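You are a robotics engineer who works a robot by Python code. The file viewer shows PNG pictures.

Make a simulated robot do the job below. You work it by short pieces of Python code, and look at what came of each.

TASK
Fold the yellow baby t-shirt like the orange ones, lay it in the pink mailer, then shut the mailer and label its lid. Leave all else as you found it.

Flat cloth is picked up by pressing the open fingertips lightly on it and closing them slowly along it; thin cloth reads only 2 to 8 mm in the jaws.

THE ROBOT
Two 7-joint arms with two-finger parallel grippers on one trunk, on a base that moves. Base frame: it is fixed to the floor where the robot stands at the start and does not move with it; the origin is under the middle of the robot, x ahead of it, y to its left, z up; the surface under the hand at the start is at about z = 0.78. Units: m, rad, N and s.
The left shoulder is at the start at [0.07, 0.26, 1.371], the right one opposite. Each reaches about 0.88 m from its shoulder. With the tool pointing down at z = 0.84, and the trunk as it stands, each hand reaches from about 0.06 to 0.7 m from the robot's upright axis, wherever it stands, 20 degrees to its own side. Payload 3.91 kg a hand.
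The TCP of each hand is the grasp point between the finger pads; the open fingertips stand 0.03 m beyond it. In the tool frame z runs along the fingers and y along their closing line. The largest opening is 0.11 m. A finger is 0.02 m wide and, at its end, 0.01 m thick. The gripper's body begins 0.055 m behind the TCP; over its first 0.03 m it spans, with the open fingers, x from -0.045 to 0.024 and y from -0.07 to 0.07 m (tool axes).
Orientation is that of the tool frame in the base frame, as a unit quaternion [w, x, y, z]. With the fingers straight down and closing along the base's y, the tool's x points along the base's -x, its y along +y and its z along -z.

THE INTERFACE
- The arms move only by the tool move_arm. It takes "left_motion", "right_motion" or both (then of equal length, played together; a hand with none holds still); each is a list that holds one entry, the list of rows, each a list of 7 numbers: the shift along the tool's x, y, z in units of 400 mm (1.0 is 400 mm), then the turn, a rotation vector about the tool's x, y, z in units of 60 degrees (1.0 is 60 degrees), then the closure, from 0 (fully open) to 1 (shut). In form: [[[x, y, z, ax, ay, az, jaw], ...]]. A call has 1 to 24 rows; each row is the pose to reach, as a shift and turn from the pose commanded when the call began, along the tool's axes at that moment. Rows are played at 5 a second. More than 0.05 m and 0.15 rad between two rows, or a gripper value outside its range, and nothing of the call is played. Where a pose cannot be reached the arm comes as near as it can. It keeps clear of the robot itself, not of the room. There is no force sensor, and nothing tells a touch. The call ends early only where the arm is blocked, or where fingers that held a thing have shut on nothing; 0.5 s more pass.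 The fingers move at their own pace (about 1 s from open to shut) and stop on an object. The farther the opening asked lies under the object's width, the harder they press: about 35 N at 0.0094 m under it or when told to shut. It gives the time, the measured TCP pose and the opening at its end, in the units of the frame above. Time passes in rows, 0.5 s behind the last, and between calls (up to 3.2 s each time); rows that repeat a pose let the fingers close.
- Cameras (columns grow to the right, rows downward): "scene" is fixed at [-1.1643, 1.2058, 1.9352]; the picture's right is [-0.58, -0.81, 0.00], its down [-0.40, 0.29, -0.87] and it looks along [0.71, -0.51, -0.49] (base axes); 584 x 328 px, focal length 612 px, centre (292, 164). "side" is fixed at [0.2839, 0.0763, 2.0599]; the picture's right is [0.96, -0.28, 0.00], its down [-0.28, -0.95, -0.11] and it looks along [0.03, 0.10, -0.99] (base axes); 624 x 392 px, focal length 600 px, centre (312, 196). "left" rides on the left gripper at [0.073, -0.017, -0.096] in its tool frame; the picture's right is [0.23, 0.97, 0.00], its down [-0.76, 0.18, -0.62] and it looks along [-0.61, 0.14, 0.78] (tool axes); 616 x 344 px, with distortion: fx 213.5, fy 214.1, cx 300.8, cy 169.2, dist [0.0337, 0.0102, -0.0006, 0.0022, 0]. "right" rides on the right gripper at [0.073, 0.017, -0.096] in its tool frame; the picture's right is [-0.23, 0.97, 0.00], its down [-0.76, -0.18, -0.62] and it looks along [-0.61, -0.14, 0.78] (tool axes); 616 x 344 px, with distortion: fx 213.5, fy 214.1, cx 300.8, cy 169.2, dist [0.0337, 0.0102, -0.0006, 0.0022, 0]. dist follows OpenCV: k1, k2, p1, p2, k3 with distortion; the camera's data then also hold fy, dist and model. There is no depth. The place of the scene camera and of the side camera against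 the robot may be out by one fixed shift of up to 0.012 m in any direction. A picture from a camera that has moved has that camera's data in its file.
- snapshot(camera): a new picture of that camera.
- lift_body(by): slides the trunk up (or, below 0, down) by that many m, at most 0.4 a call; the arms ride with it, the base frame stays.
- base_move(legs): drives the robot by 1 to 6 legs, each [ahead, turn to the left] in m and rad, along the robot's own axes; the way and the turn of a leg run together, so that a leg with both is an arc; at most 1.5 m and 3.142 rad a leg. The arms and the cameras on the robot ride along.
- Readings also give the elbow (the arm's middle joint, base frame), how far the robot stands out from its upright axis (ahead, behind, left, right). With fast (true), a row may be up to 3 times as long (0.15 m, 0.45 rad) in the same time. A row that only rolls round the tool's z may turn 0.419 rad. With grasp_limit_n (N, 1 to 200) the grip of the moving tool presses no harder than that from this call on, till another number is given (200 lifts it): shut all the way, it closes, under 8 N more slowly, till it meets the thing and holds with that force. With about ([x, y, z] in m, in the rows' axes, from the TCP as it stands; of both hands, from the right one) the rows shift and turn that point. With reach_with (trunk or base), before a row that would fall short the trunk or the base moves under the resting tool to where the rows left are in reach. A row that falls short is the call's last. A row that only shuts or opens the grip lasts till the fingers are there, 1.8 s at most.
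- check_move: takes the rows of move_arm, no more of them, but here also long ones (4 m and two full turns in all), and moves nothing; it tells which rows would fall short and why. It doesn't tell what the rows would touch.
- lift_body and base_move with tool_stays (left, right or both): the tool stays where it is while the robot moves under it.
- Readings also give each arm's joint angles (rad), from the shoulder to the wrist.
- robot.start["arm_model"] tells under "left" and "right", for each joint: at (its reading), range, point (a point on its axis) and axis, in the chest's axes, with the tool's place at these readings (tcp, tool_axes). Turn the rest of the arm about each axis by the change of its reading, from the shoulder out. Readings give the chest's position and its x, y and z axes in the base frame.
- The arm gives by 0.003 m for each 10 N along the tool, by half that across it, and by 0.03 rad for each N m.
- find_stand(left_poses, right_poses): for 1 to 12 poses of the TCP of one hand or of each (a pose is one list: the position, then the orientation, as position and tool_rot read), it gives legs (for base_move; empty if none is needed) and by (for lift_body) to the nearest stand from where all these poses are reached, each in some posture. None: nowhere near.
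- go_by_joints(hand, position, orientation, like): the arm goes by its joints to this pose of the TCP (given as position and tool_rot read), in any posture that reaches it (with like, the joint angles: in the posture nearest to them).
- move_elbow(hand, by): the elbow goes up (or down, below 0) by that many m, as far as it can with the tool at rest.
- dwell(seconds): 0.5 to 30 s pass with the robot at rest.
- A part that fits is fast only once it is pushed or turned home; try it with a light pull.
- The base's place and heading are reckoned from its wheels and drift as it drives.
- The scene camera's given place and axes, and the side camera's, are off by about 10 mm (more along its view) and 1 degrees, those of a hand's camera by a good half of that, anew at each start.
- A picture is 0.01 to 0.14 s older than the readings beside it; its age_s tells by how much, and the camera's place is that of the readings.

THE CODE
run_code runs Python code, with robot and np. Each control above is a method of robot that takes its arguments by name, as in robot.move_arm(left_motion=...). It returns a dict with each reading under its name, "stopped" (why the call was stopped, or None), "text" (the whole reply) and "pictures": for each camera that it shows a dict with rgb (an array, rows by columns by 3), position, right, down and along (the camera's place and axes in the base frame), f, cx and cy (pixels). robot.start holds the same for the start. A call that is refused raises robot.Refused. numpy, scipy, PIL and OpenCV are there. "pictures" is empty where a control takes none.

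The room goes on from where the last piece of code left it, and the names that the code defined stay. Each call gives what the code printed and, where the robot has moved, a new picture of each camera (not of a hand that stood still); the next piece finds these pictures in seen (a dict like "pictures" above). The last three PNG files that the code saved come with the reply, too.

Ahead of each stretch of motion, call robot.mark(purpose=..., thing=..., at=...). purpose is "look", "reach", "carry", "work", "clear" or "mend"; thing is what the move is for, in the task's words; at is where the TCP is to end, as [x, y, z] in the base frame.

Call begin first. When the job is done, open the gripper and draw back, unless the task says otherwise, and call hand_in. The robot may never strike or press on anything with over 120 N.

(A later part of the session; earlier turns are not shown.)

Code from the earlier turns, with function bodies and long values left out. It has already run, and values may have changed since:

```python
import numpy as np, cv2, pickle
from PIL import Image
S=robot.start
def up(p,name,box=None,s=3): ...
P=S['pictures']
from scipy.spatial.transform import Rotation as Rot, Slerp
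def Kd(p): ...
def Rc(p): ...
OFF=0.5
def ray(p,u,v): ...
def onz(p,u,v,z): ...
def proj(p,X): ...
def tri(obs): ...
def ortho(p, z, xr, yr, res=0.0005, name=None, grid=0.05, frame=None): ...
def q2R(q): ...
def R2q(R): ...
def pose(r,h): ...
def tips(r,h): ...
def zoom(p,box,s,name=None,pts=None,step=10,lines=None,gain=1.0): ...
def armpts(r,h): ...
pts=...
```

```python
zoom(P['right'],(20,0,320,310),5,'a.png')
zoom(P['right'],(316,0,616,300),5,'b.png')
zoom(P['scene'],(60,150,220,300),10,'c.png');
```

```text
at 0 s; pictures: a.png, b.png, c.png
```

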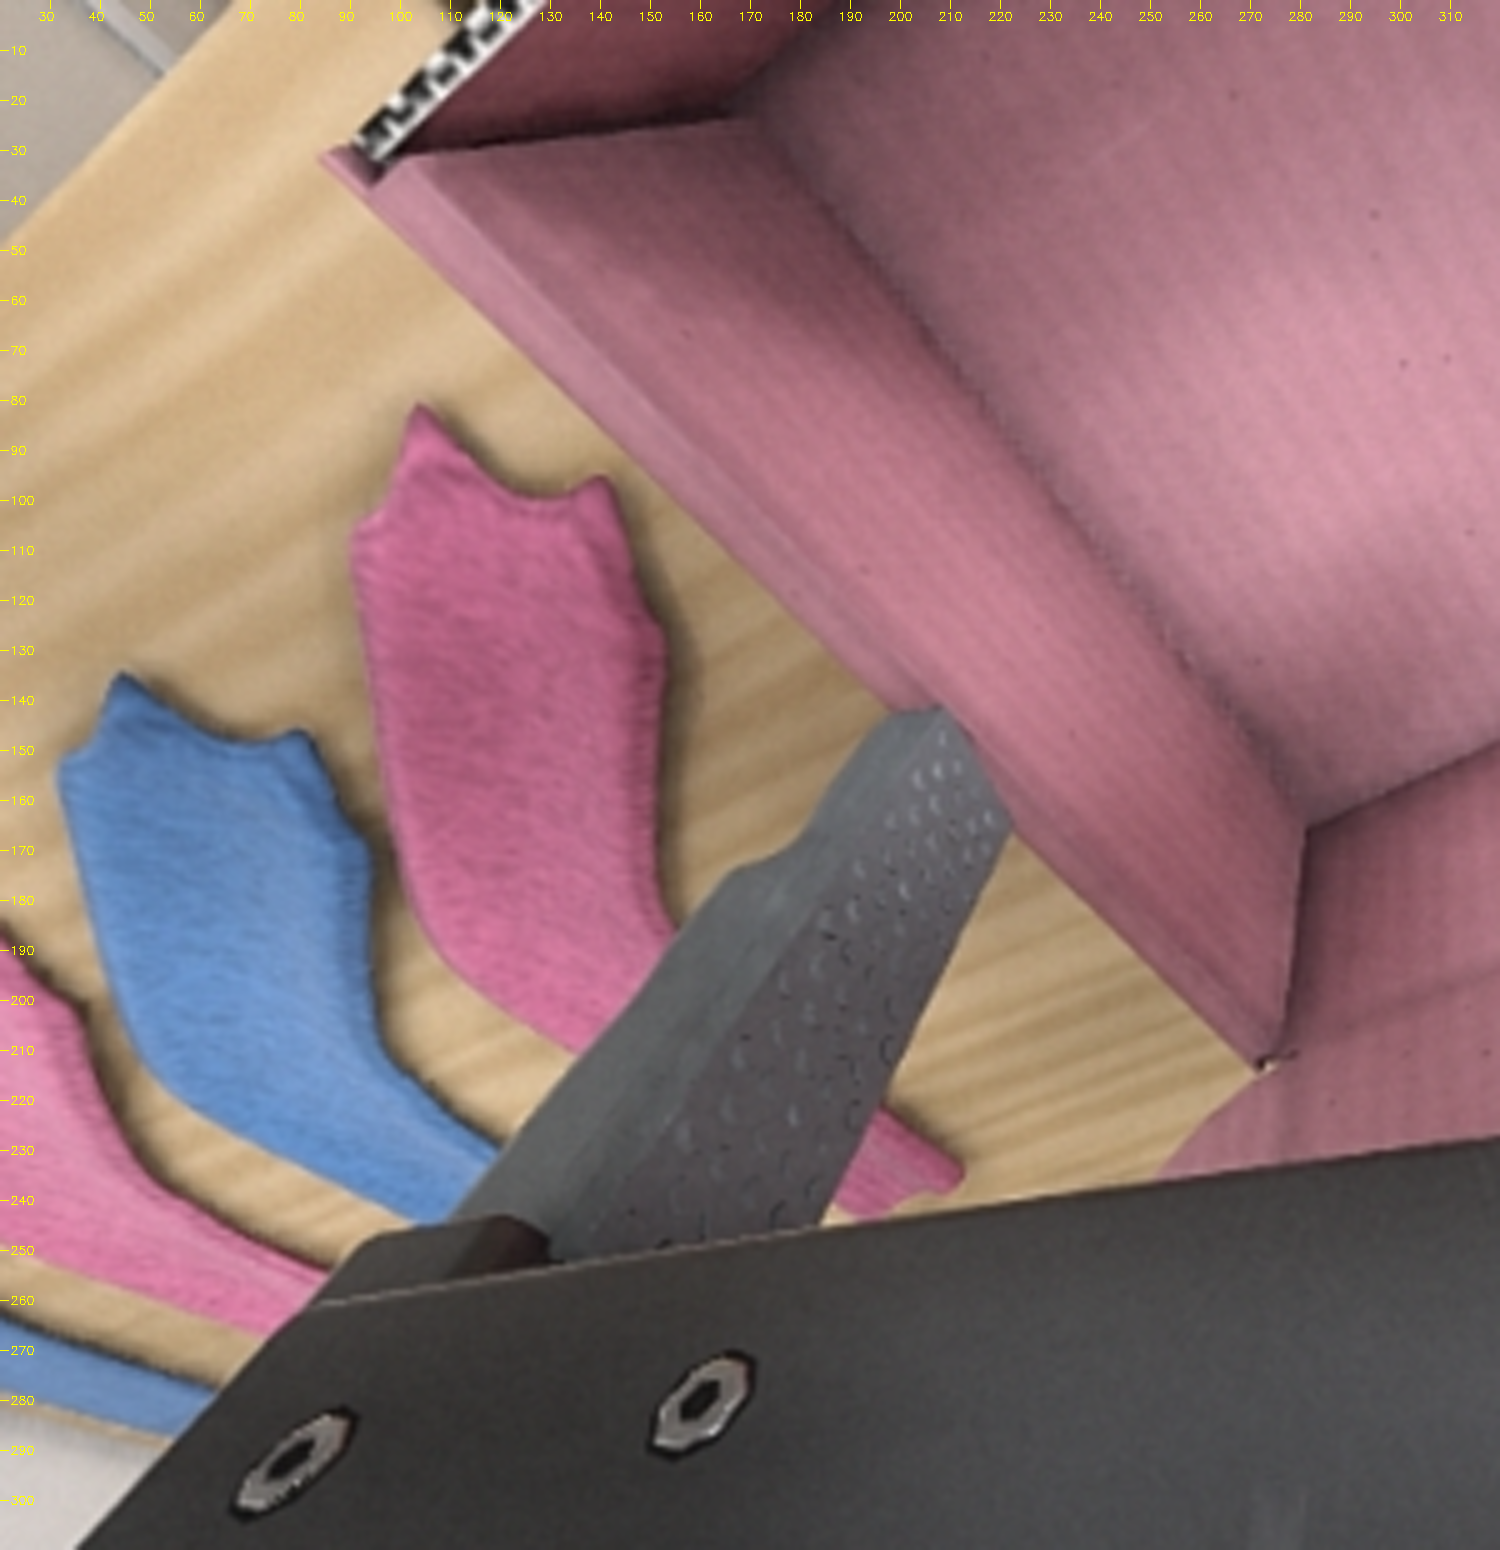

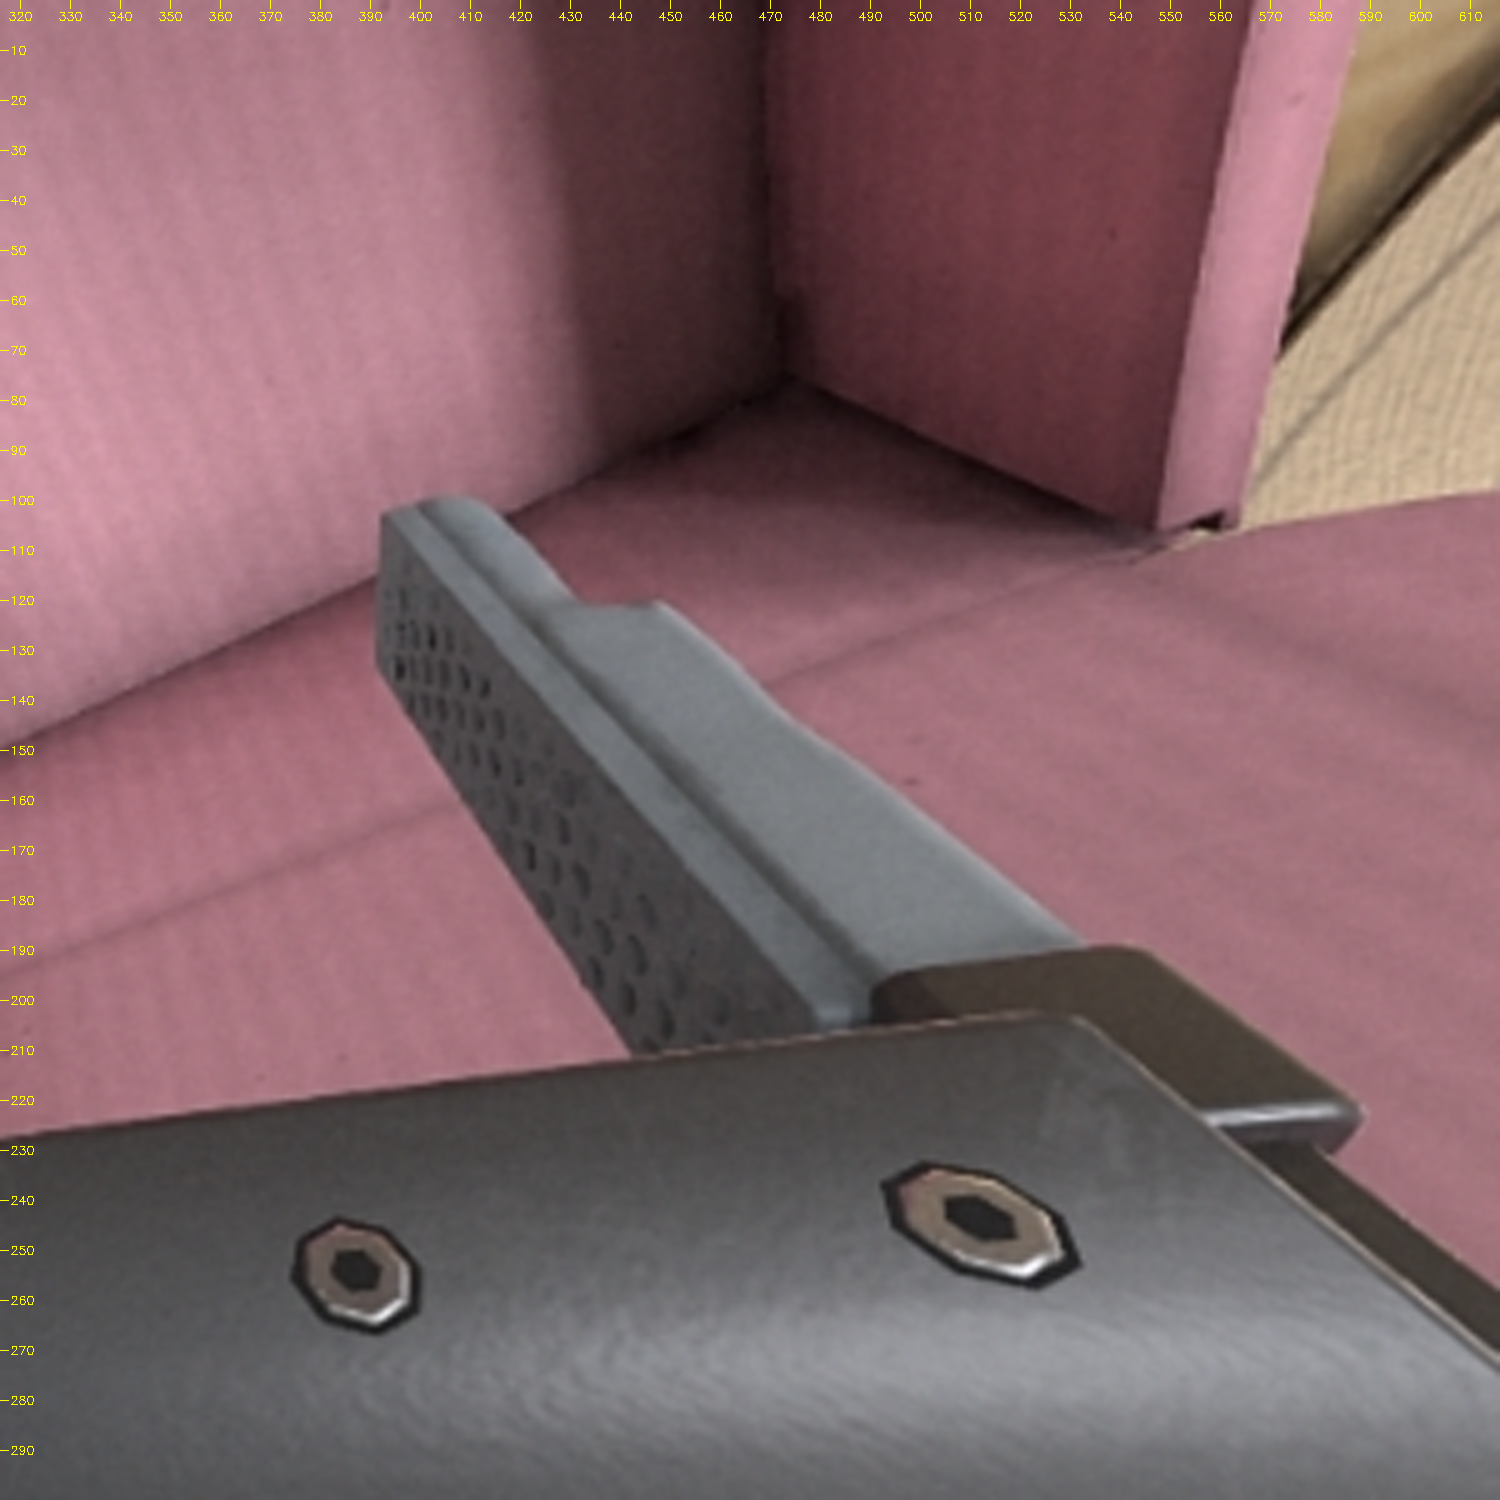

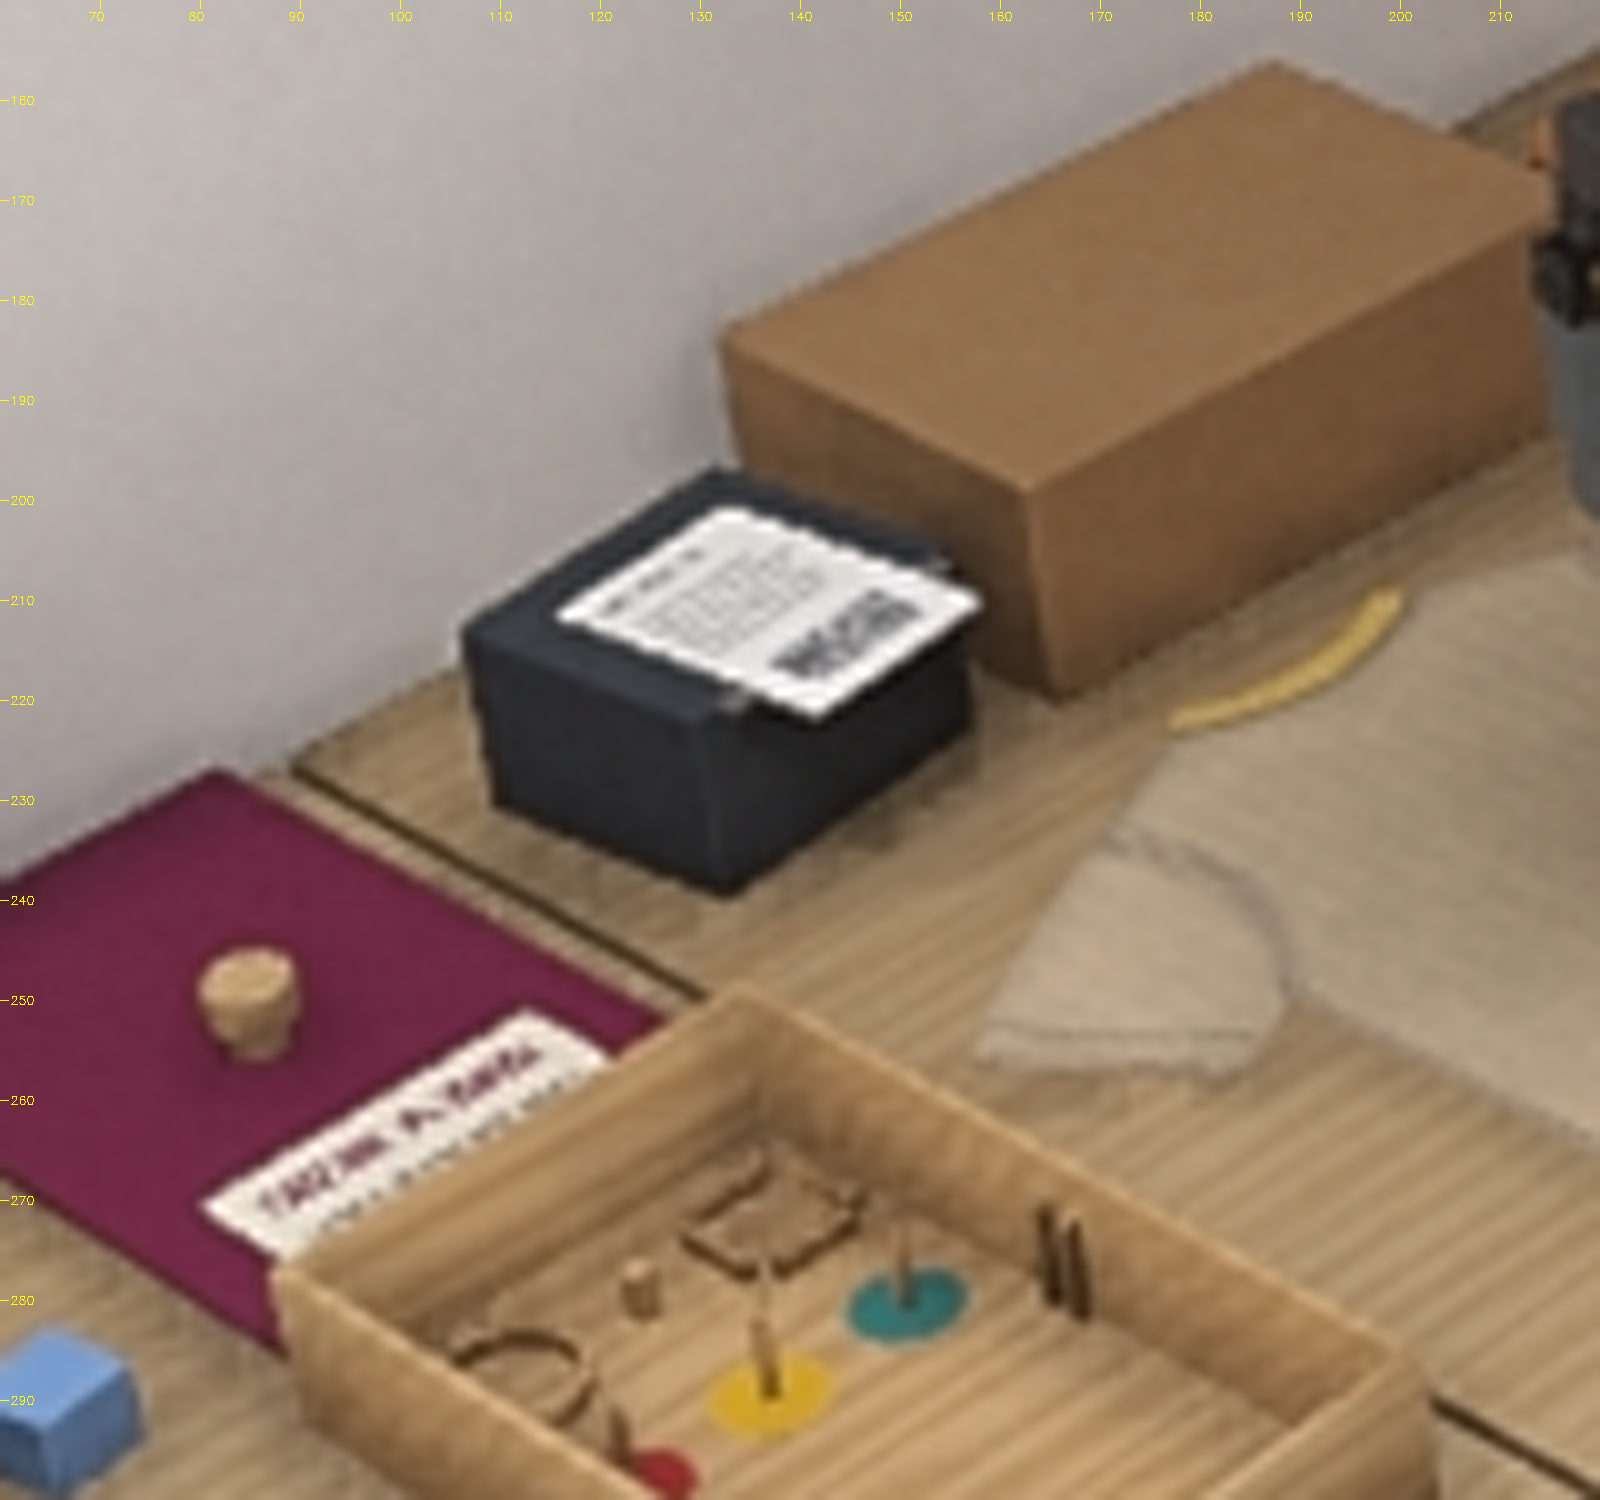

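```python
from scipy.optimize import least_squares
CAL={c:np.zeros(6) for c in ('scene','side','left','right')}
def cal(p,c,d=None):
    d=CAL[c] if d is None else d
    R=Rc(p); q=dict(p); q['position']=np.array(p['position'])+R.T@d[:3]
    Rn=Rot.from_rotvec(d[3:]).as_matrix()@R
    q['right'],q['down'],q['along']=Rn; return q
VIEWS={'sc0':('scene',P['scene']),'sd0':('side',P['side']),'l0':('left',P['left']),'r0':('right',P['right'])}
# name: (z above the table or None, {view:(u,v)})
W={
'cuffL_lo':(0.002,{'l0':(438.7,112.3),'sc0':(184,257.5)}),
'cuffL_hi':(0.002,{'l0':(452,152.7),'sc0':(157.2,256)}),
'pitL':(0.002,{'l0':(408.8,124.2),'sc0':(189,249.2)}),
'pitR':(0.002,{'l0':(226.3,132.5),'sd0':(335,141.7),'sc0':(248.1,212.5)}),
'shR':(0.002,{'l0':(256,188.3),'sd0':(373.7,104.5),'sc0':(219,205)}),
'shL':(0.002,{'l0':(378.3,183.3),'sd0':(315.8,20),'sc0':(171,234)}),
'colL':(0.002,{'l0':(343,196.8),'sd0':(343.6,35.7),'sc0':(177,221.8)}),
'colR':(0.002,{'sd0':(370,72.5),'sc0':(199,209.5)}),
'cuffR_lo':(0.002,{'sd0':(337.5,159.2),'sc0':(257.1,208.5)}),
'cuffR_hi':(0.002,{'sd0':(377.8,158.8),'sc0':(249.6,197.1)}),
'hemR':(0.002,{'sd0':(255.3,193.3),'sc0':(292.5,232.5)}),
'hemL':(0.002,{'sd0':(188.7,91.3),'sc0':(238.5,273.4)}),
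'mBLt':(None,{'sd0':(366.3,188.3),'l0':(104.5,162),'r0':(563.6,104.4),'sc0':(271.5,178.8)}),
'mBLb':(0.0,{'l0':(142,131.3),'sc0':(271.9,197.8)}),
'mFLt':(None,{'sd0':(290.5,238.7),'sc0':(313.8,194.4)}),
'mFRt':(None,{'r0':(84,31),'sc0':(351.5,168.5)}),
'mBRt':(None,{'r0':(270.4,214.4),'sd0':(434,289),'sc0':(312,153.7)}),
'mBRib':(0.003,{'r0':(281.4,165.6),'sc0':(311,173.1)}),
'mBLib':(0.003,{'r0':(474.4,75),'sd0':(366.7,197.2)}),
'sock1':(0.003,{'r0':(103.6,80.6),'sd0':(381.3,370)}),
'sock2':(0.003,{'r0':(141,95.2),'sd0':(386.8,355.8)}),
'sock3':(0.003,{'r0':(212.6,234.4),'sd0':(504,342),'sc0':(324.8,148.1)}),
'brFLb':(0.0,{'sc0':(165.8,220.3),'sd0':(355.8,20)}),
'seam':(0.0,{'sd0':(151.3,60),'sc0':(220,299.3)}),
'wood':(None,{'sd0':(147,30.3),'sc0':(201.5,285.5)}),
'sew':(None,{'l0':(469.5,207.3),'sc0':(112.7,251)}),
}
pl,Rl=pose(S,'left'); pr,Rr=pose(S,'right')
KN=[('sc0',pl+Rl@[0,.06,.03],(220.3,200.7),0.7),('sc0',pl+Rl@[0,-.06,.03],(253.5,188.2),0.7),
    ('sc0',pr+Rr@[0,.06,.03],(303.1,164.7),0.7),('sc0',pr+Rr@[0,-.06,.03],(329.6,154.9),0.7),
    ('sd0',pl+Rl@[0,-.065,.03],(277.7,129.2),1.5)]
FT={'l0':[((1,-1),(225.2,104.7)),((-1,-1),(225.6,132)),((1,1),(384.2,140)),((-1,1),(372.5,160.8))],
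    'r0':[((1,1),(392.3,102.8)),((-1,1),(391.2,133)),((1,-1),(208.7,141)),((-1,-1),(222.5,165))]}
SC={'l0':[(170.3,199),(248.5,210.5),(407.8,234.8),(467,244.8)],'r0':[(78.6,292.6),(160.4,280.6),(387.4,254.2),(511.8,244)]}
cams=['scene','side','left','right']
def BA(verbose=True):
    names=list(W)
    X0=[]
    for n in names:
        z,o=W[n]
        if len(o)>1 and z is None: X0.append(tri([(cal(VIEWS[v][1],VIEWS[v][0]),*uv) for v,uv in o.items()])[0])
        else:
            v,uv=list(o.items())[0]; X0.append(onz(cal(VIEWS[v][1],VIEWS[v][0]),*uv,0.78))
    x0=np.concatenate([np.concatenate([CAL[c] for c in cams]),[0.78,0.02,-0.06,0.025,0.05,0.01,0.055,0.03],np.ravel(X0)])
    def f(x,rep=False):
        D={c:x[6*i:6*i+6] for i,c in enumerate(cams)}; zt,sx,sz,s1,s2,fx,fy,fz=x[24:32]; X=x[32:].reshape(-1,3)
        V={v:cal(p,c,D[c]) for v,(c,p) in VIEWS.items()}; r=[]
        for c in cams:
            k=1.3 if c in('scene','side') else 0.6
            r+=list(D[c]/(np.array([.008,.008,.016,.012,.012,.012])*k))
        r+=[(zt-0.78)/0.01,(fx-0.01)/0.0007,(fy-0.055)/0.0004,(fz-0.03)/0.0007]
        for n,Xi in zip(names,X):
            z,o=W[n]
            if z is not None: r.append((Xi[2]-zt-z)/0.0012)
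            for v,uv in o.items():
                e=proj(V[v],Xi)[0]-uv; r+=list(e/0.7)
                if rep and np.abs(e).max()>1.2: print('  res',n,v,e.round(1))
        for v,Xk,uv,s in KN:
            e=proj(V[v],Xk)[0]-uv; r+=list(e/s)
            if rep: print('  known',v,e.round(1))
        for v,(p_,R_) in (('l0',(pl,Rl)),('r0',(pr,Rr))):
            for (a,b),uv in FT[v]:
                e=proj(V[v],p_+R_@[a*fx,b*fy,fz])[0]-uv; r+=list(e/0.7)
                if rep: print('  tip',v,e.round(1))
            for y,uv in zip((-s2,-s1,s1,s2),SC[v]):
                e=proj(V[v],p_+R_@[sx,y,sz])[0]-uv; r+=list(e/0.7)
                if rep: print('  screw',v,e.round(1))
        return np.array(r)
    s=least_squares(f,x0,loss='soft_l1',x_scale=0.01)
    if verbose: f(s.x,True)
    C=np.linalg.inv(s.jac.T@s.jac); sd=np.sqrt(np.diag(C))
    for i,c in enumerate(cams):
        CAL[c]=s.x[6*i:6*i+6]; print(c,CAL[c].round(4),sd[6*i:6*i+6].round(4))
    print('ztab etc',s.x[24:32].round(4),sd[24].round(4))
    return {n:X for n,X in zip(names,s.x[32:].reshape(-1,3))},s.x[24]
PT,ZT=BA()
for n,X in PT.items(): print(n,X.round(4))
```

```text
res mBLib sd0 [-1.7 -0.4]
  known sc0 [0.2 0.1]
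  known sc0 [0.1 0.5]
  known sc0 [-0.1  0.4]
  known sc0 [0.1 0.6]
  known sd0 [-0.3 -0.6]
  tip l0 [0.4 0.2]
  tip l0 [-0.5 -0.7]
  tip l0 [ 0.2 -0.4]
  tip l0 [-0.   0.2]
  screw l0 [0.1 0.1]
  screw l0 [-0.1 -0.1]
  screw l0 [-0.1  0.2]
  screw l0 [-0.1 -0.1]
  tip r0 [ 0.2 -0. ]
  tip r0 [-0.2  0.3]
  tip r0 [-0.   0.3]
  tip r0 [0.1 0.2]
  screw r0 [-0.2 -0.1]
  screw r0 [ 0.1 -0.1]
  screw r0 [0.  0.2]
  screw r0 [ 0.  -0.1]
scene [-0.0024  0.0007  0.0067 -0.0129  0.0168 -0.0122] [0.0073 0.008  0.0091 0.0038 0.0034 0.0036]
side [-0.003  -0.0196  0.0141  0.002   0.0116 -0.0061] [0.0088 0.0092 0.0044 0.0071 0.0071 0.0025]
left [-0.0039  0.0034 -0.0039 -0.002  -0.0062  0.0018] [0.0005 0.0008 0.0012 0.0041 0.0034 0.0021]
right [ 0.0016 -0.0015  0.014   0.0043  0.0016  0.0061] [0.0004 0.0008 0.0011 0.0046 0.0029 0.002 ]
ztab etc [ 0.7795  0.0235 -0.0618  0.0246  0.0449  0.0096  0.0549  0.0304] 0.0018
cuffL_lo [0.2897 0.6189 0.7814]
cuffL_hi [0.3453 0.6821 0.7813]
pitL [0.3152 0.5884 0.7818]
pitR [0.3912 0.3281 0.7813]
shR [0.4959 0.3835 0.7814]
shL [0.4316 0.5988 0.7817]
colL [0.4798 0.549  0.7817]
colR [0.5093 0.4532 0.7813]
cuffR_lo [0.3866 0.2913 0.7819]
cuffR_hi [0.4692 0.268  0.7814]
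hemR [0.1978 0.2725 0.7815]
hemL [0.1211 0.5265 0.782 ]
mBLt [0.4198 0.2072 0.8575]
mBLb [0.4201 0.2065 0.7796]
mFLt [0.2444 0.1539 0.8604]
mFRt [ 0.3116 -0.0734  0.858 ]
mBRt [ 0.4857 -0.0205  0.8601]
mBRib [ 0.4829 -0.0137  0.7823]
mBLib [0.4184 0.1973 0.7827]
sock1 [ 0.3439 -0.1543  0.7826]
sock2 [ 0.3633 -0.1298  0.7823]
sock3 [ 0.6027 -0.1735  0.7831]
brFLb [0.5155 0.5757 0.7796]
seam [0.0605 0.6208 0.7789]
wood [0.0792 0.6632 0.8335]
sew [0.444  0.7878 0.7882]
at 0 s; pictures: none, as the robot has not moved
```

```python
def C(c,pics=None):
    pics=seen if pics is None else pics
    return cal(pics[c],c)
O=(PT['hemL']+PT['hemR'])[:2]/2
d=(PT['hemL']-PT['hemR'])[:2]+(PT['shL']-PT['shR'])[:2]+(PT['cuffL_hi']-PT['cuffR_hi'])[:2]
A=np.arctan2(-d[0],d[1]); print(O,np.degrees(A))
RA=Rot.from_rotvec([0,0,A]).as_matrix()
def T2B(s,t,h=0): return np.array([O[0],O[1],ZT])+RA@[s,t,h]
def B2T(X): return RA.T@(np.array(X)-[O[0],O[1],ZT])
for n,X in PT.items(): print(n,B2T(X).round(4))
print('robot',B2T([0,0,0]))
ortho(C('side',P),ZT+0.002,(-0.08,0.65),(-0.55,0.3),0.0006,'a.png',frame=(O,A))
ortho(C('scene',P),ZT+0.002,(-0.08,0.65),(-0.55,0.45),0.0007,'b.png',frame=(O,A))
sd=C('side',P)
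for z in (0.02,0.04):
    print(z,[B2T(onz(sd,430+u/8,100+v/8,ZT+z)).round(3) for u,v in [(132,512),(475,135),(915,520),(900,655),(688,882),(530,925)]])
sc=C('scene',P)
for u,v in [(273,273),(322,298),(366,270)]: print('basket',onz(sc,u,v,0.0),onz(sc,u,v,0.1))
```

```text
[0.15943503 0.39951919] 16.69950167862402
cuffL_lo [0.1878 0.1727 0.0019]
cuffL_hi [0.2592 0.2172 0.0017]
pitL [0.2035 0.1362 0.0023]
pitR [ 0.2015 -0.135   0.0018]
shR [ 0.3177 -0.112   0.0018]
shL [0.3179 0.1127 0.0022]
colL [0.3498 0.0512 0.0021]
colR [ 0.3505 -0.0491  0.0017]
cuffR_lo [ 0.1864 -0.169   0.0023]
cuffR_hi [ 0.2589 -0.215   0.0019]
hemR [ 0.0003 -0.1327  0.0019]
hemL [-0.0003  0.1327  0.0025]
mBLt [ 0.1941 -0.259   0.078 ]
mBLb [ 0.1942 -0.2598  0.    ]
mFLt [ 0.0108 -0.2597  0.0809]
mFRt [ 0.0099 -0.4967  0.0785]
mBRt [ 0.1918 -0.4961  0.0805]
mBRib [ 0.1911 -0.4888  0.0028]
mBLib [ 0.1899 -0.2681  0.0032]
sock1 [ 0.0175 -0.5835  0.003 ]
sock2 [ 0.0431 -0.5656  0.0028]
sock3 [ 0.2599 -0.6762  0.0036]
brFLb [3.917e-01 6.650e-02 1.000e-04]
seam [-0.0312  0.2404 -0.0007]
wood [-0.0011  0.2756  0.054 ]
sew [0.3842 0.2902 0.0087]
robot [-0.26751357 -0.33685546 -0.77952918]
0.02 [array([ 0.369, -0.306,  0.02 ]), array([ 0.502, -0.273,  0.02 ]), array([ 0.538, -0.421,  0.02 ]), array([ 0.514, -0.448,  0.02 ]), array([ 0.434, -0.466,  0.02 ]), array([ 0.393, -0.452,  0.02 ])]
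0.04 [array([ 0.364, -0.306,  0.04 ]), array([ 0.495, -0.274,  0.04 ]), array([ 0.53 , -0.419,  0.04 ]), array([ 0.507, -0.446,  0.04 ]), array([ 0.427, -0.463,  0.04 ]), array([ 0.387, -0.45 ,  0.04 ])]
basket [ 8.92688263e-01 -7.96688763e-02  2.22044605e-16] [ 0.78648484 -0.01317316  0.1       ]
basket [ 6.01098810e-01 -1.62532518e-01 -2.22044605e-16] [ 0.50999358 -0.09174621  0.1       ]
basket [ 0.63603093 -0.46623908  0.        ] [ 0.54311695 -0.37972716  0.1       ]
at 0 s; pictures: a.png, b.png
```

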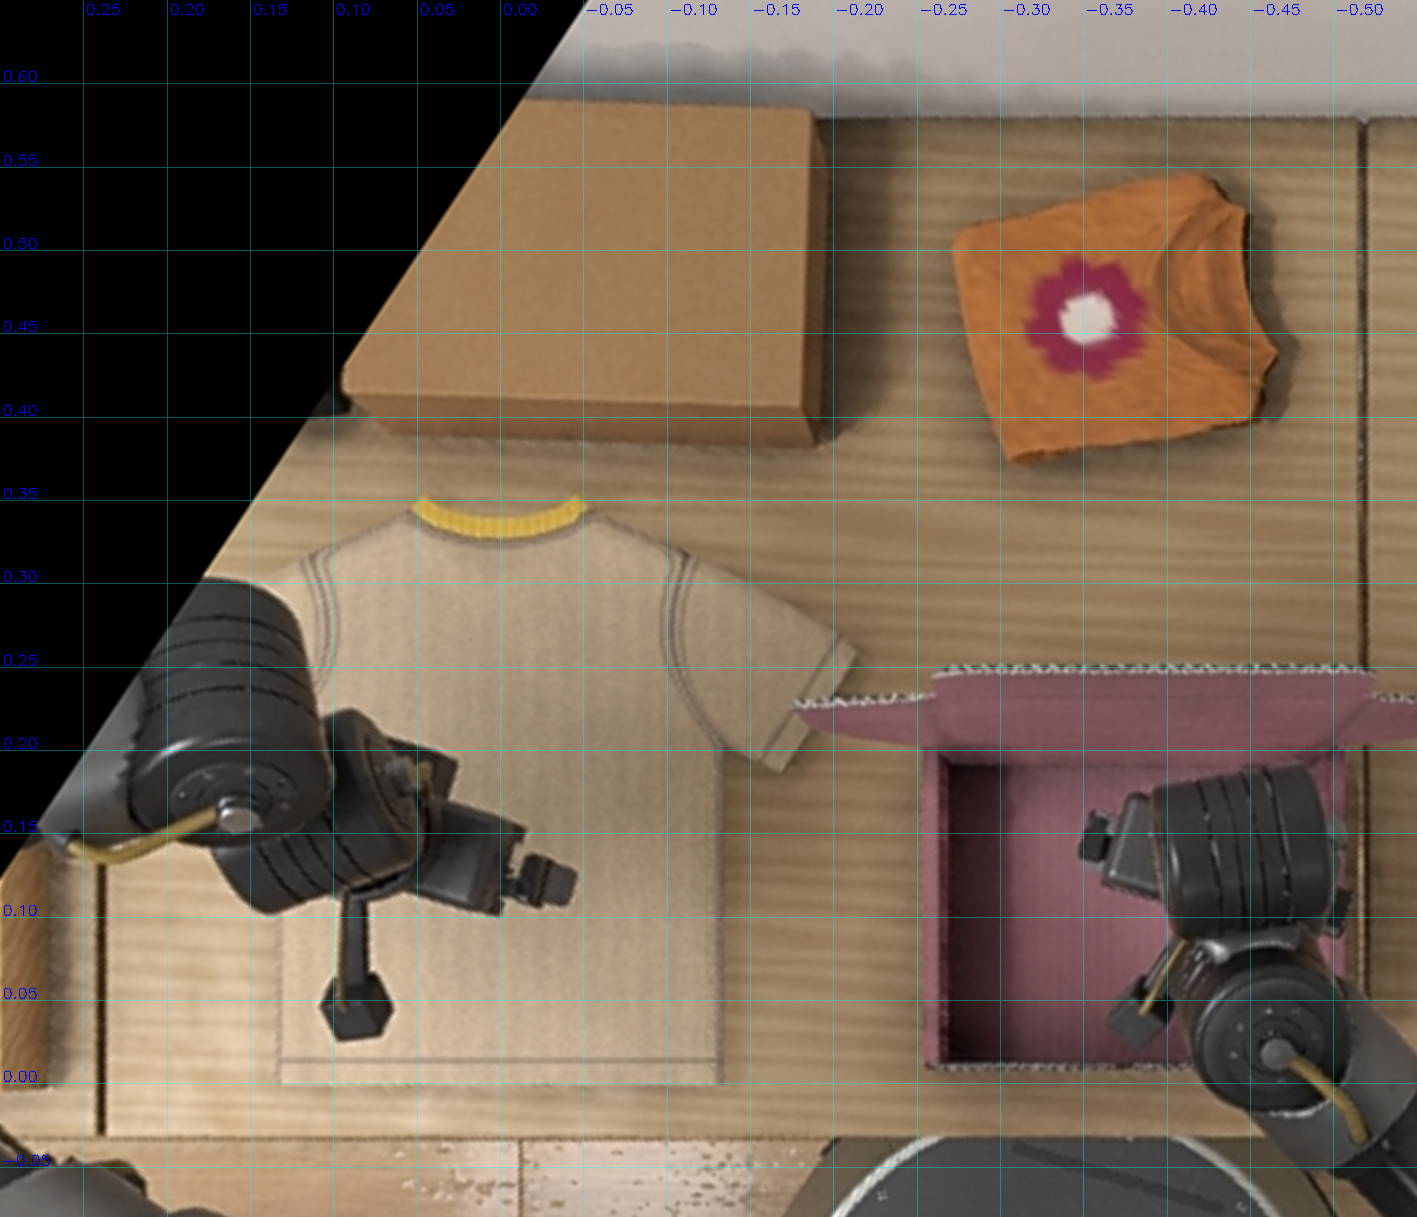

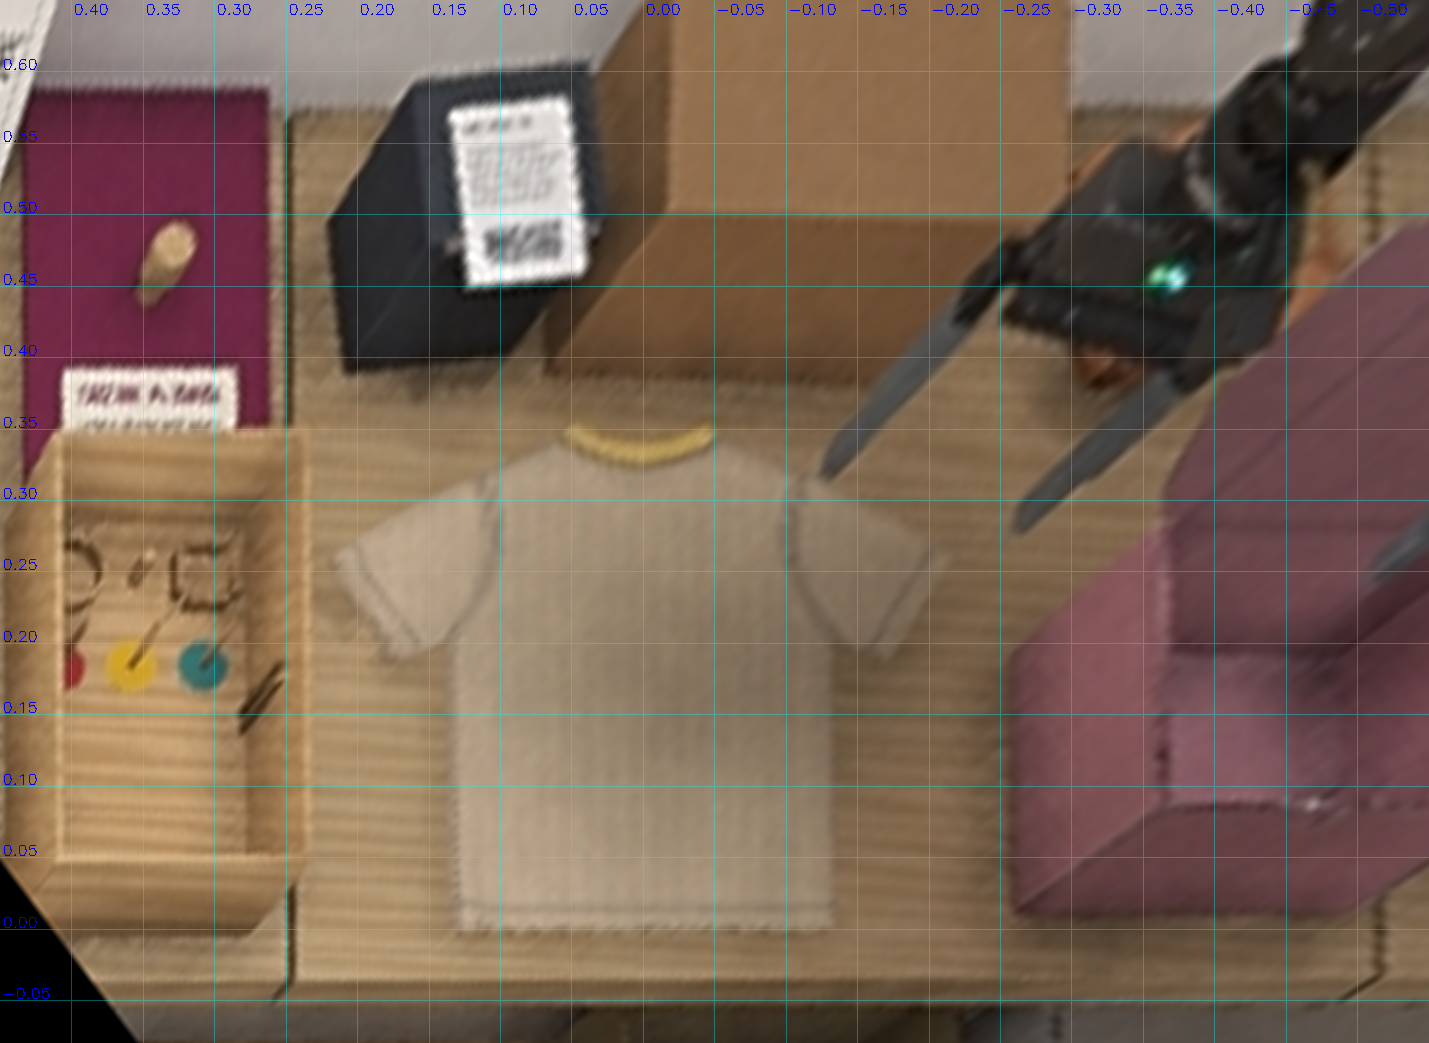

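```python
def planeview(p,o,e1,e2,r1,r2,res,name=None,grid=0.05,gain=1.0):
    # columns along e1, rows up along e2; o,e1,e2 in table frame
    a=np.arange(r1[0],r1[1],res); b=np.arange(r2[1],r2[0],-res)
    Aa,Bb=np.meshgrid(a,b); X=np.array(o)+Aa[...,None]*np.array(e1)+Bb[...,None]*np.array(e2)
    Xw=X.reshape(-1,3)@RA.T+[O[0],O[1],ZT]
    uv=proj(p,Xw).astype(np.float32)-OFF
    im=cv2.remap(p['rgb'],uv[:,0].reshape(Aa.shape),uv[:,1].reshape(Aa.shape),cv2.INTER_CUBIC)
    im=np.clip(im*gain,0,255).astype(np.uint8); ov=im.copy()
    for x in np.arange(np.ceil(r1[0]/grid)*grid,r1[1],grid):
        c=int(round((x-r1[0])/res)); cv2.line(ov,(c,0),(c,im.shape[0]),(0,255,255),1)
        for I in(im,ov): cv2.putText(I,'%.2f'%x,(c+2,14),0,0.45,(0,0,255),1)
    for y in np.arange(np.ceil(r2[0]/grid)*grid,r2[1],grid):
        r=int(round((r2[1]-y)/res)); cv2.line(ov,(0,r),(im.shape[1],r),(0,255,255),1)
        for I in(im,ov): cv2.putText(I,'%.2f'%y,(2,r-2),0,0.45,(0,0,255),1)
    im=cv2.addWeighted(im,0.7,ov,0.3,0)
    if name: Image.fromarray(im).save(name)
    return im
ims=[planeview(C(c,P),(0.1925,0,0),(0,-1,0),(0,0,1),(0.15,0.6),(0,0.38),0.0006,gain=1.3) for c in('scene','side','left','right')]
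Image.fromarray(np.vstack([np.hstack(ims[:2]),np.hstack(ims[2:])])).save('a.png')
r=robot.check_move(left_motion=[[[0,0,0.1,0,0,0,0],[0,0,0.3,0,0,1,0]]])
print(r)
print([m for m in dir(robot) if not m.startswith('_')])
```

```text
{'stopped': None, 'text': 'every row is in reach', 'every row is in reach': '', 'pictures': {}}
['Refused', 'start']
at 0 s; pictures: scene, side, a.png
```

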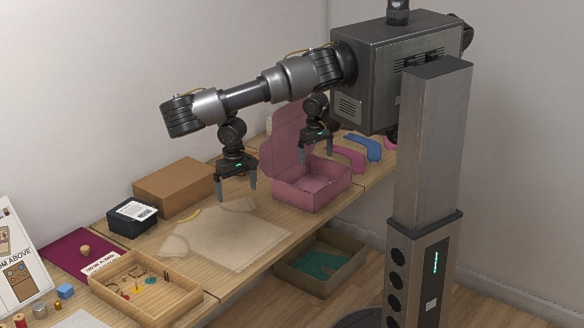

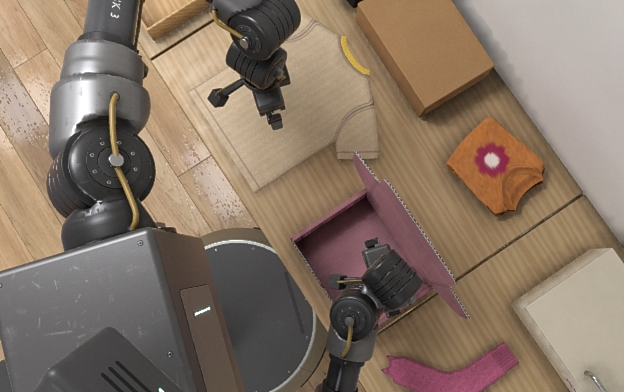

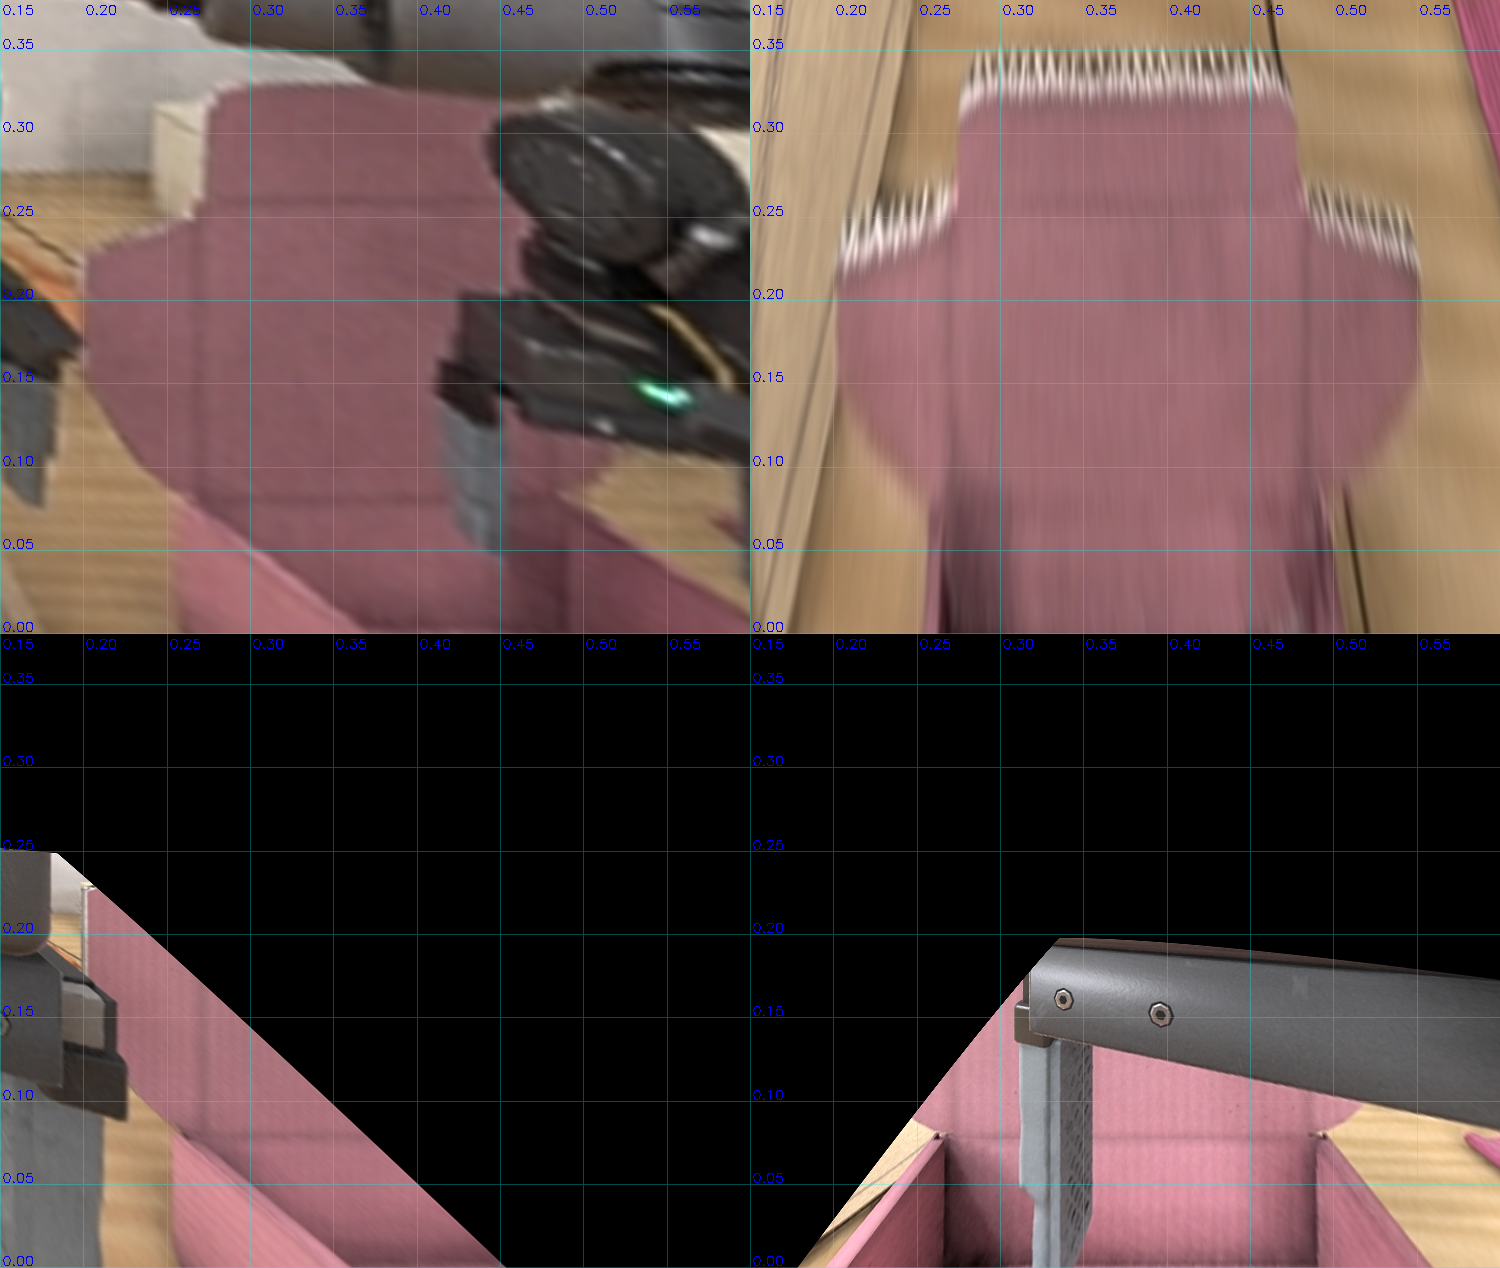

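```python
AM=S['arm_model']
def rv(ax,a):
    K=np.array([[0,-ax[2],ax[1]],[ax[2],0,-ax[0]],[-ax[1],ax[0],0]]); return np.eye(3)+np.sin(a)*K+(1-np.cos(a))*K@K
def fk(h,q):
    m=AM[h]; dq=np.array(q)-np.array(m['at']); R=np.eye(3); t=np.zeros(3); pts=[];axs=[]
    for i in range(7):
        a=np.array(m['axis'][i]); a=a/np.linalg.norm(a); p=np.array(m['point'][i])
        pts.append(R@p+t); axs.append(R@a)
        Ri=rv(a,dq[i]); t=t+R@(p-Ri@p); R=R@Ri
    return R@np.array(m['tcp'])+t, R@np.array(m['tool_axes']).T, np.array(pts), np.array(axs)
def ik(h,p,R,q0,it=80,qref=None):
    lo,hi=np.array(AM[h]['range']).T; q=np.array(q0,float)
    for k in range(it):
        pp,RR,pts,axs=fk(h,q)
        e=np.concatenate([p-pp,0.3*Rot.from_matrix(R@RR.T).as_rotvec()])
        if np.linalg.norm(e)<2e-4 and (qref is None or k>25): break
        J=np.vstack([np.cross(axs,pp-pts).T,0.3*axs.T]); free=np.ones(7,bool)
        for _ in range(3):
            Jf=J*free; Ji=Jf.T@np.linalg.inv(Jf@Jf.T+1e-4*np.eye(6)); dq=Ji@e
            if qref is not None and k<it-10: dq+=(np.diag(free*1.)-Ji@Jf)@(0.2*(qref-q))
            bad=((q+dq<lo)|(q+dq>hi))&free&((q<=lo+1e-6)|(q>=hi-1e-6))
            if not bad.any(): break
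            free&=~bad
        dq*=min(1,0.3/np.abs(dq).max()); q=np.clip(q+dq,lo,hi)
    return q,np.linalg.norm(e)
R0=np.diag([-1.,1,-1])
def ori(yaw=0,lt=0,ls=0):
    # table frame; yaw about up, then hand leaning to +t by lt and to +s by ls (degrees)
    return Rot.from_rotvec([0,np.radians(ls),0]).as_matrix()@Rot.from_rotvec([-np.radians(lt),0,0]).as_matrix()@Rot.from_rotvec([0,0,np.radians(yaw)]).as_matrix()@R0
rng=np.random.default_rng(0)
def scan(h,tip,R,stand,n=14):
    s,t,hd,hz=stand; Rz=Rot.from_rotvec([0,0,np.radians(hd)]).as_matrix(); c=np.array([s,t,hz])
    p=np.array(tip)-0.03*R[:,2]; pc=Rz.T@(p-c); Rcc=Rz.T@R; out=[]
    lo,hi=np.array(AM[h]['range']).T
    for i in range(n):
        q0=np.clip(np.array([0.7,0.7,-1.2,1.6,0,-1,1.2])+rng.normal(0,0.7,7),lo,hi)
        q,e=ik(h,pc,Rcc,q0,it=50)
        if e<1e-3:
            pts=fk(h,q)[2]@Rz.T+c; out.append((pts[3,2],pts[3].round(2),q.round(2)))
    out.sort(key=lambda x:x[0]); return out
for stand in [(-0.24,-0.03,0,0.52)]:
  for nm,h,tip,R in [('Lsl','left',(0.25,0.18,0),ori(0)),('Lsl end','left',(0.25,-0.03,0.02),ori(0,-30)),('Lhem','right',(0.02,0.115,0),ori(0)),('Lhem end','right',(0.02,0.02,0.02),ori(0,-35)),
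     ('Rsl','left',(0.26,-0.165,0),ori(-15)),('Rsl end','left',(0.26,0.03,0.02),ori(0,35)),('Rhem','right',(0.02,-0.115,0),ori(0)),('Rhem end','right',(0.02,-0.02,0.02),ori(0,30)),
     ('colR','right',(0.32,-0.055,0),ori(90,-20)),('colL','left',(0.32,0.055,0),ori(-90,20)),('colR2','right',(0.32,-0.055,0),ori(-90,-20)),('colL2','left',(0.32,0.055,0),ori(90,20))]:
    o=scan(h,tip,R,stand); print(nm,len(o))
    for k in ([0,-1] if o else []): print('   ',o[k][1],o[k][2])
```

```text
Lsl 14
    [-0.04  0.25  0.16] [ 0.27  0.07 -0.36  1.61  0.53 -1.89 -0.19]
    [0.13 0.38 0.34] [ 1.01  0.48 -1.41  1.46 -1.4  -0.48  2.48]
Lsl end 9
    [0.05 0.1  0.24] [ 0.62 -0.29 -0.92  0.96 -0.02 -1.97  0.86]
    [0.06 0.05 0.27] [ 0.71 -0.4  -1.27  0.65  1.06 -1.96 -0.02]
Lhem 11
    [-0.11 -0.16  0.17] [ 0.13 -0.27 -1.13  1.54  0.03 -1.84  1.11]
    [-0.04 -0.14  0.2 ] [ 0.41 -0.34 -1.65  1.33  1.42 -2.01  0.25]
Lhem end 11
    [-0.09 -0.33  0.15] [ 0.14  0.16 -0.74  1.98 -1.46 -0.94  2.37]
    [ 0.13 -0.37  0.3 ] [ 0.99  0.29 -2.    2.04 -0.47 -0.71  2.77]
Rsl 0
Rsl end 12
    [-0.01  0.11  0.2 ] [ 0.36 -0.32  0.02  1.41  1.11 -1.91 -0.99]
    [0.13 0.38 0.34] [ 1.03  0.48 -1.56  1.47 -0.79 -0.04  2.36]
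Rhem 9
    [-0.18 -0.34  0.14] [-0.08  0.19 -0.85  2.12  0.17 -1.92  0.7 ]
    [-0.01 -0.38  0.19] [ 0.47  0.31 -1.72  2.08  1.3  -2.01  0.46]
Rhem end 0
colR 14
    [ 0.04 -0.19  0.22] [ 0.53 -0.27  0.19  1.05 -0.97 -1.55 -0.63]
    [ 0.18 -0.32  0.38] [ 1.2   0.15 -1.79  1.08 -0.88  0.02  0.9 ]
colL 14
    [0.02 0.13 0.21] [ 0.46 -0.31  0.32  1.23 -0.58 -1.69 -1.15]
    [0.18 0.3  0.41] [ 1.29  0.27 -2.    1.21 -0.72  0.12  0.98]
colR2 12
    [ 0.01 -0.16  0.21] [ 0.45 -0.36  0.04  1.2   0.16 -1.62  1.53]
    [ 0.2  -0.29  0.44] [ 1.42  0.05 -2.36  1.18 -0.43  0.23 -1.83]
colL2 12
    [0.01 0.12 0.2 ] [ 0.43 -0.31  0.15  1.28  0.08 -1.69  1.48]
    [0.2  0.27 0.45] [ 1.46  0.16 -2.45  1.27 -0.34  0.24 -1.86]
at 0 s; pictures: none, as the robot has not moved
```

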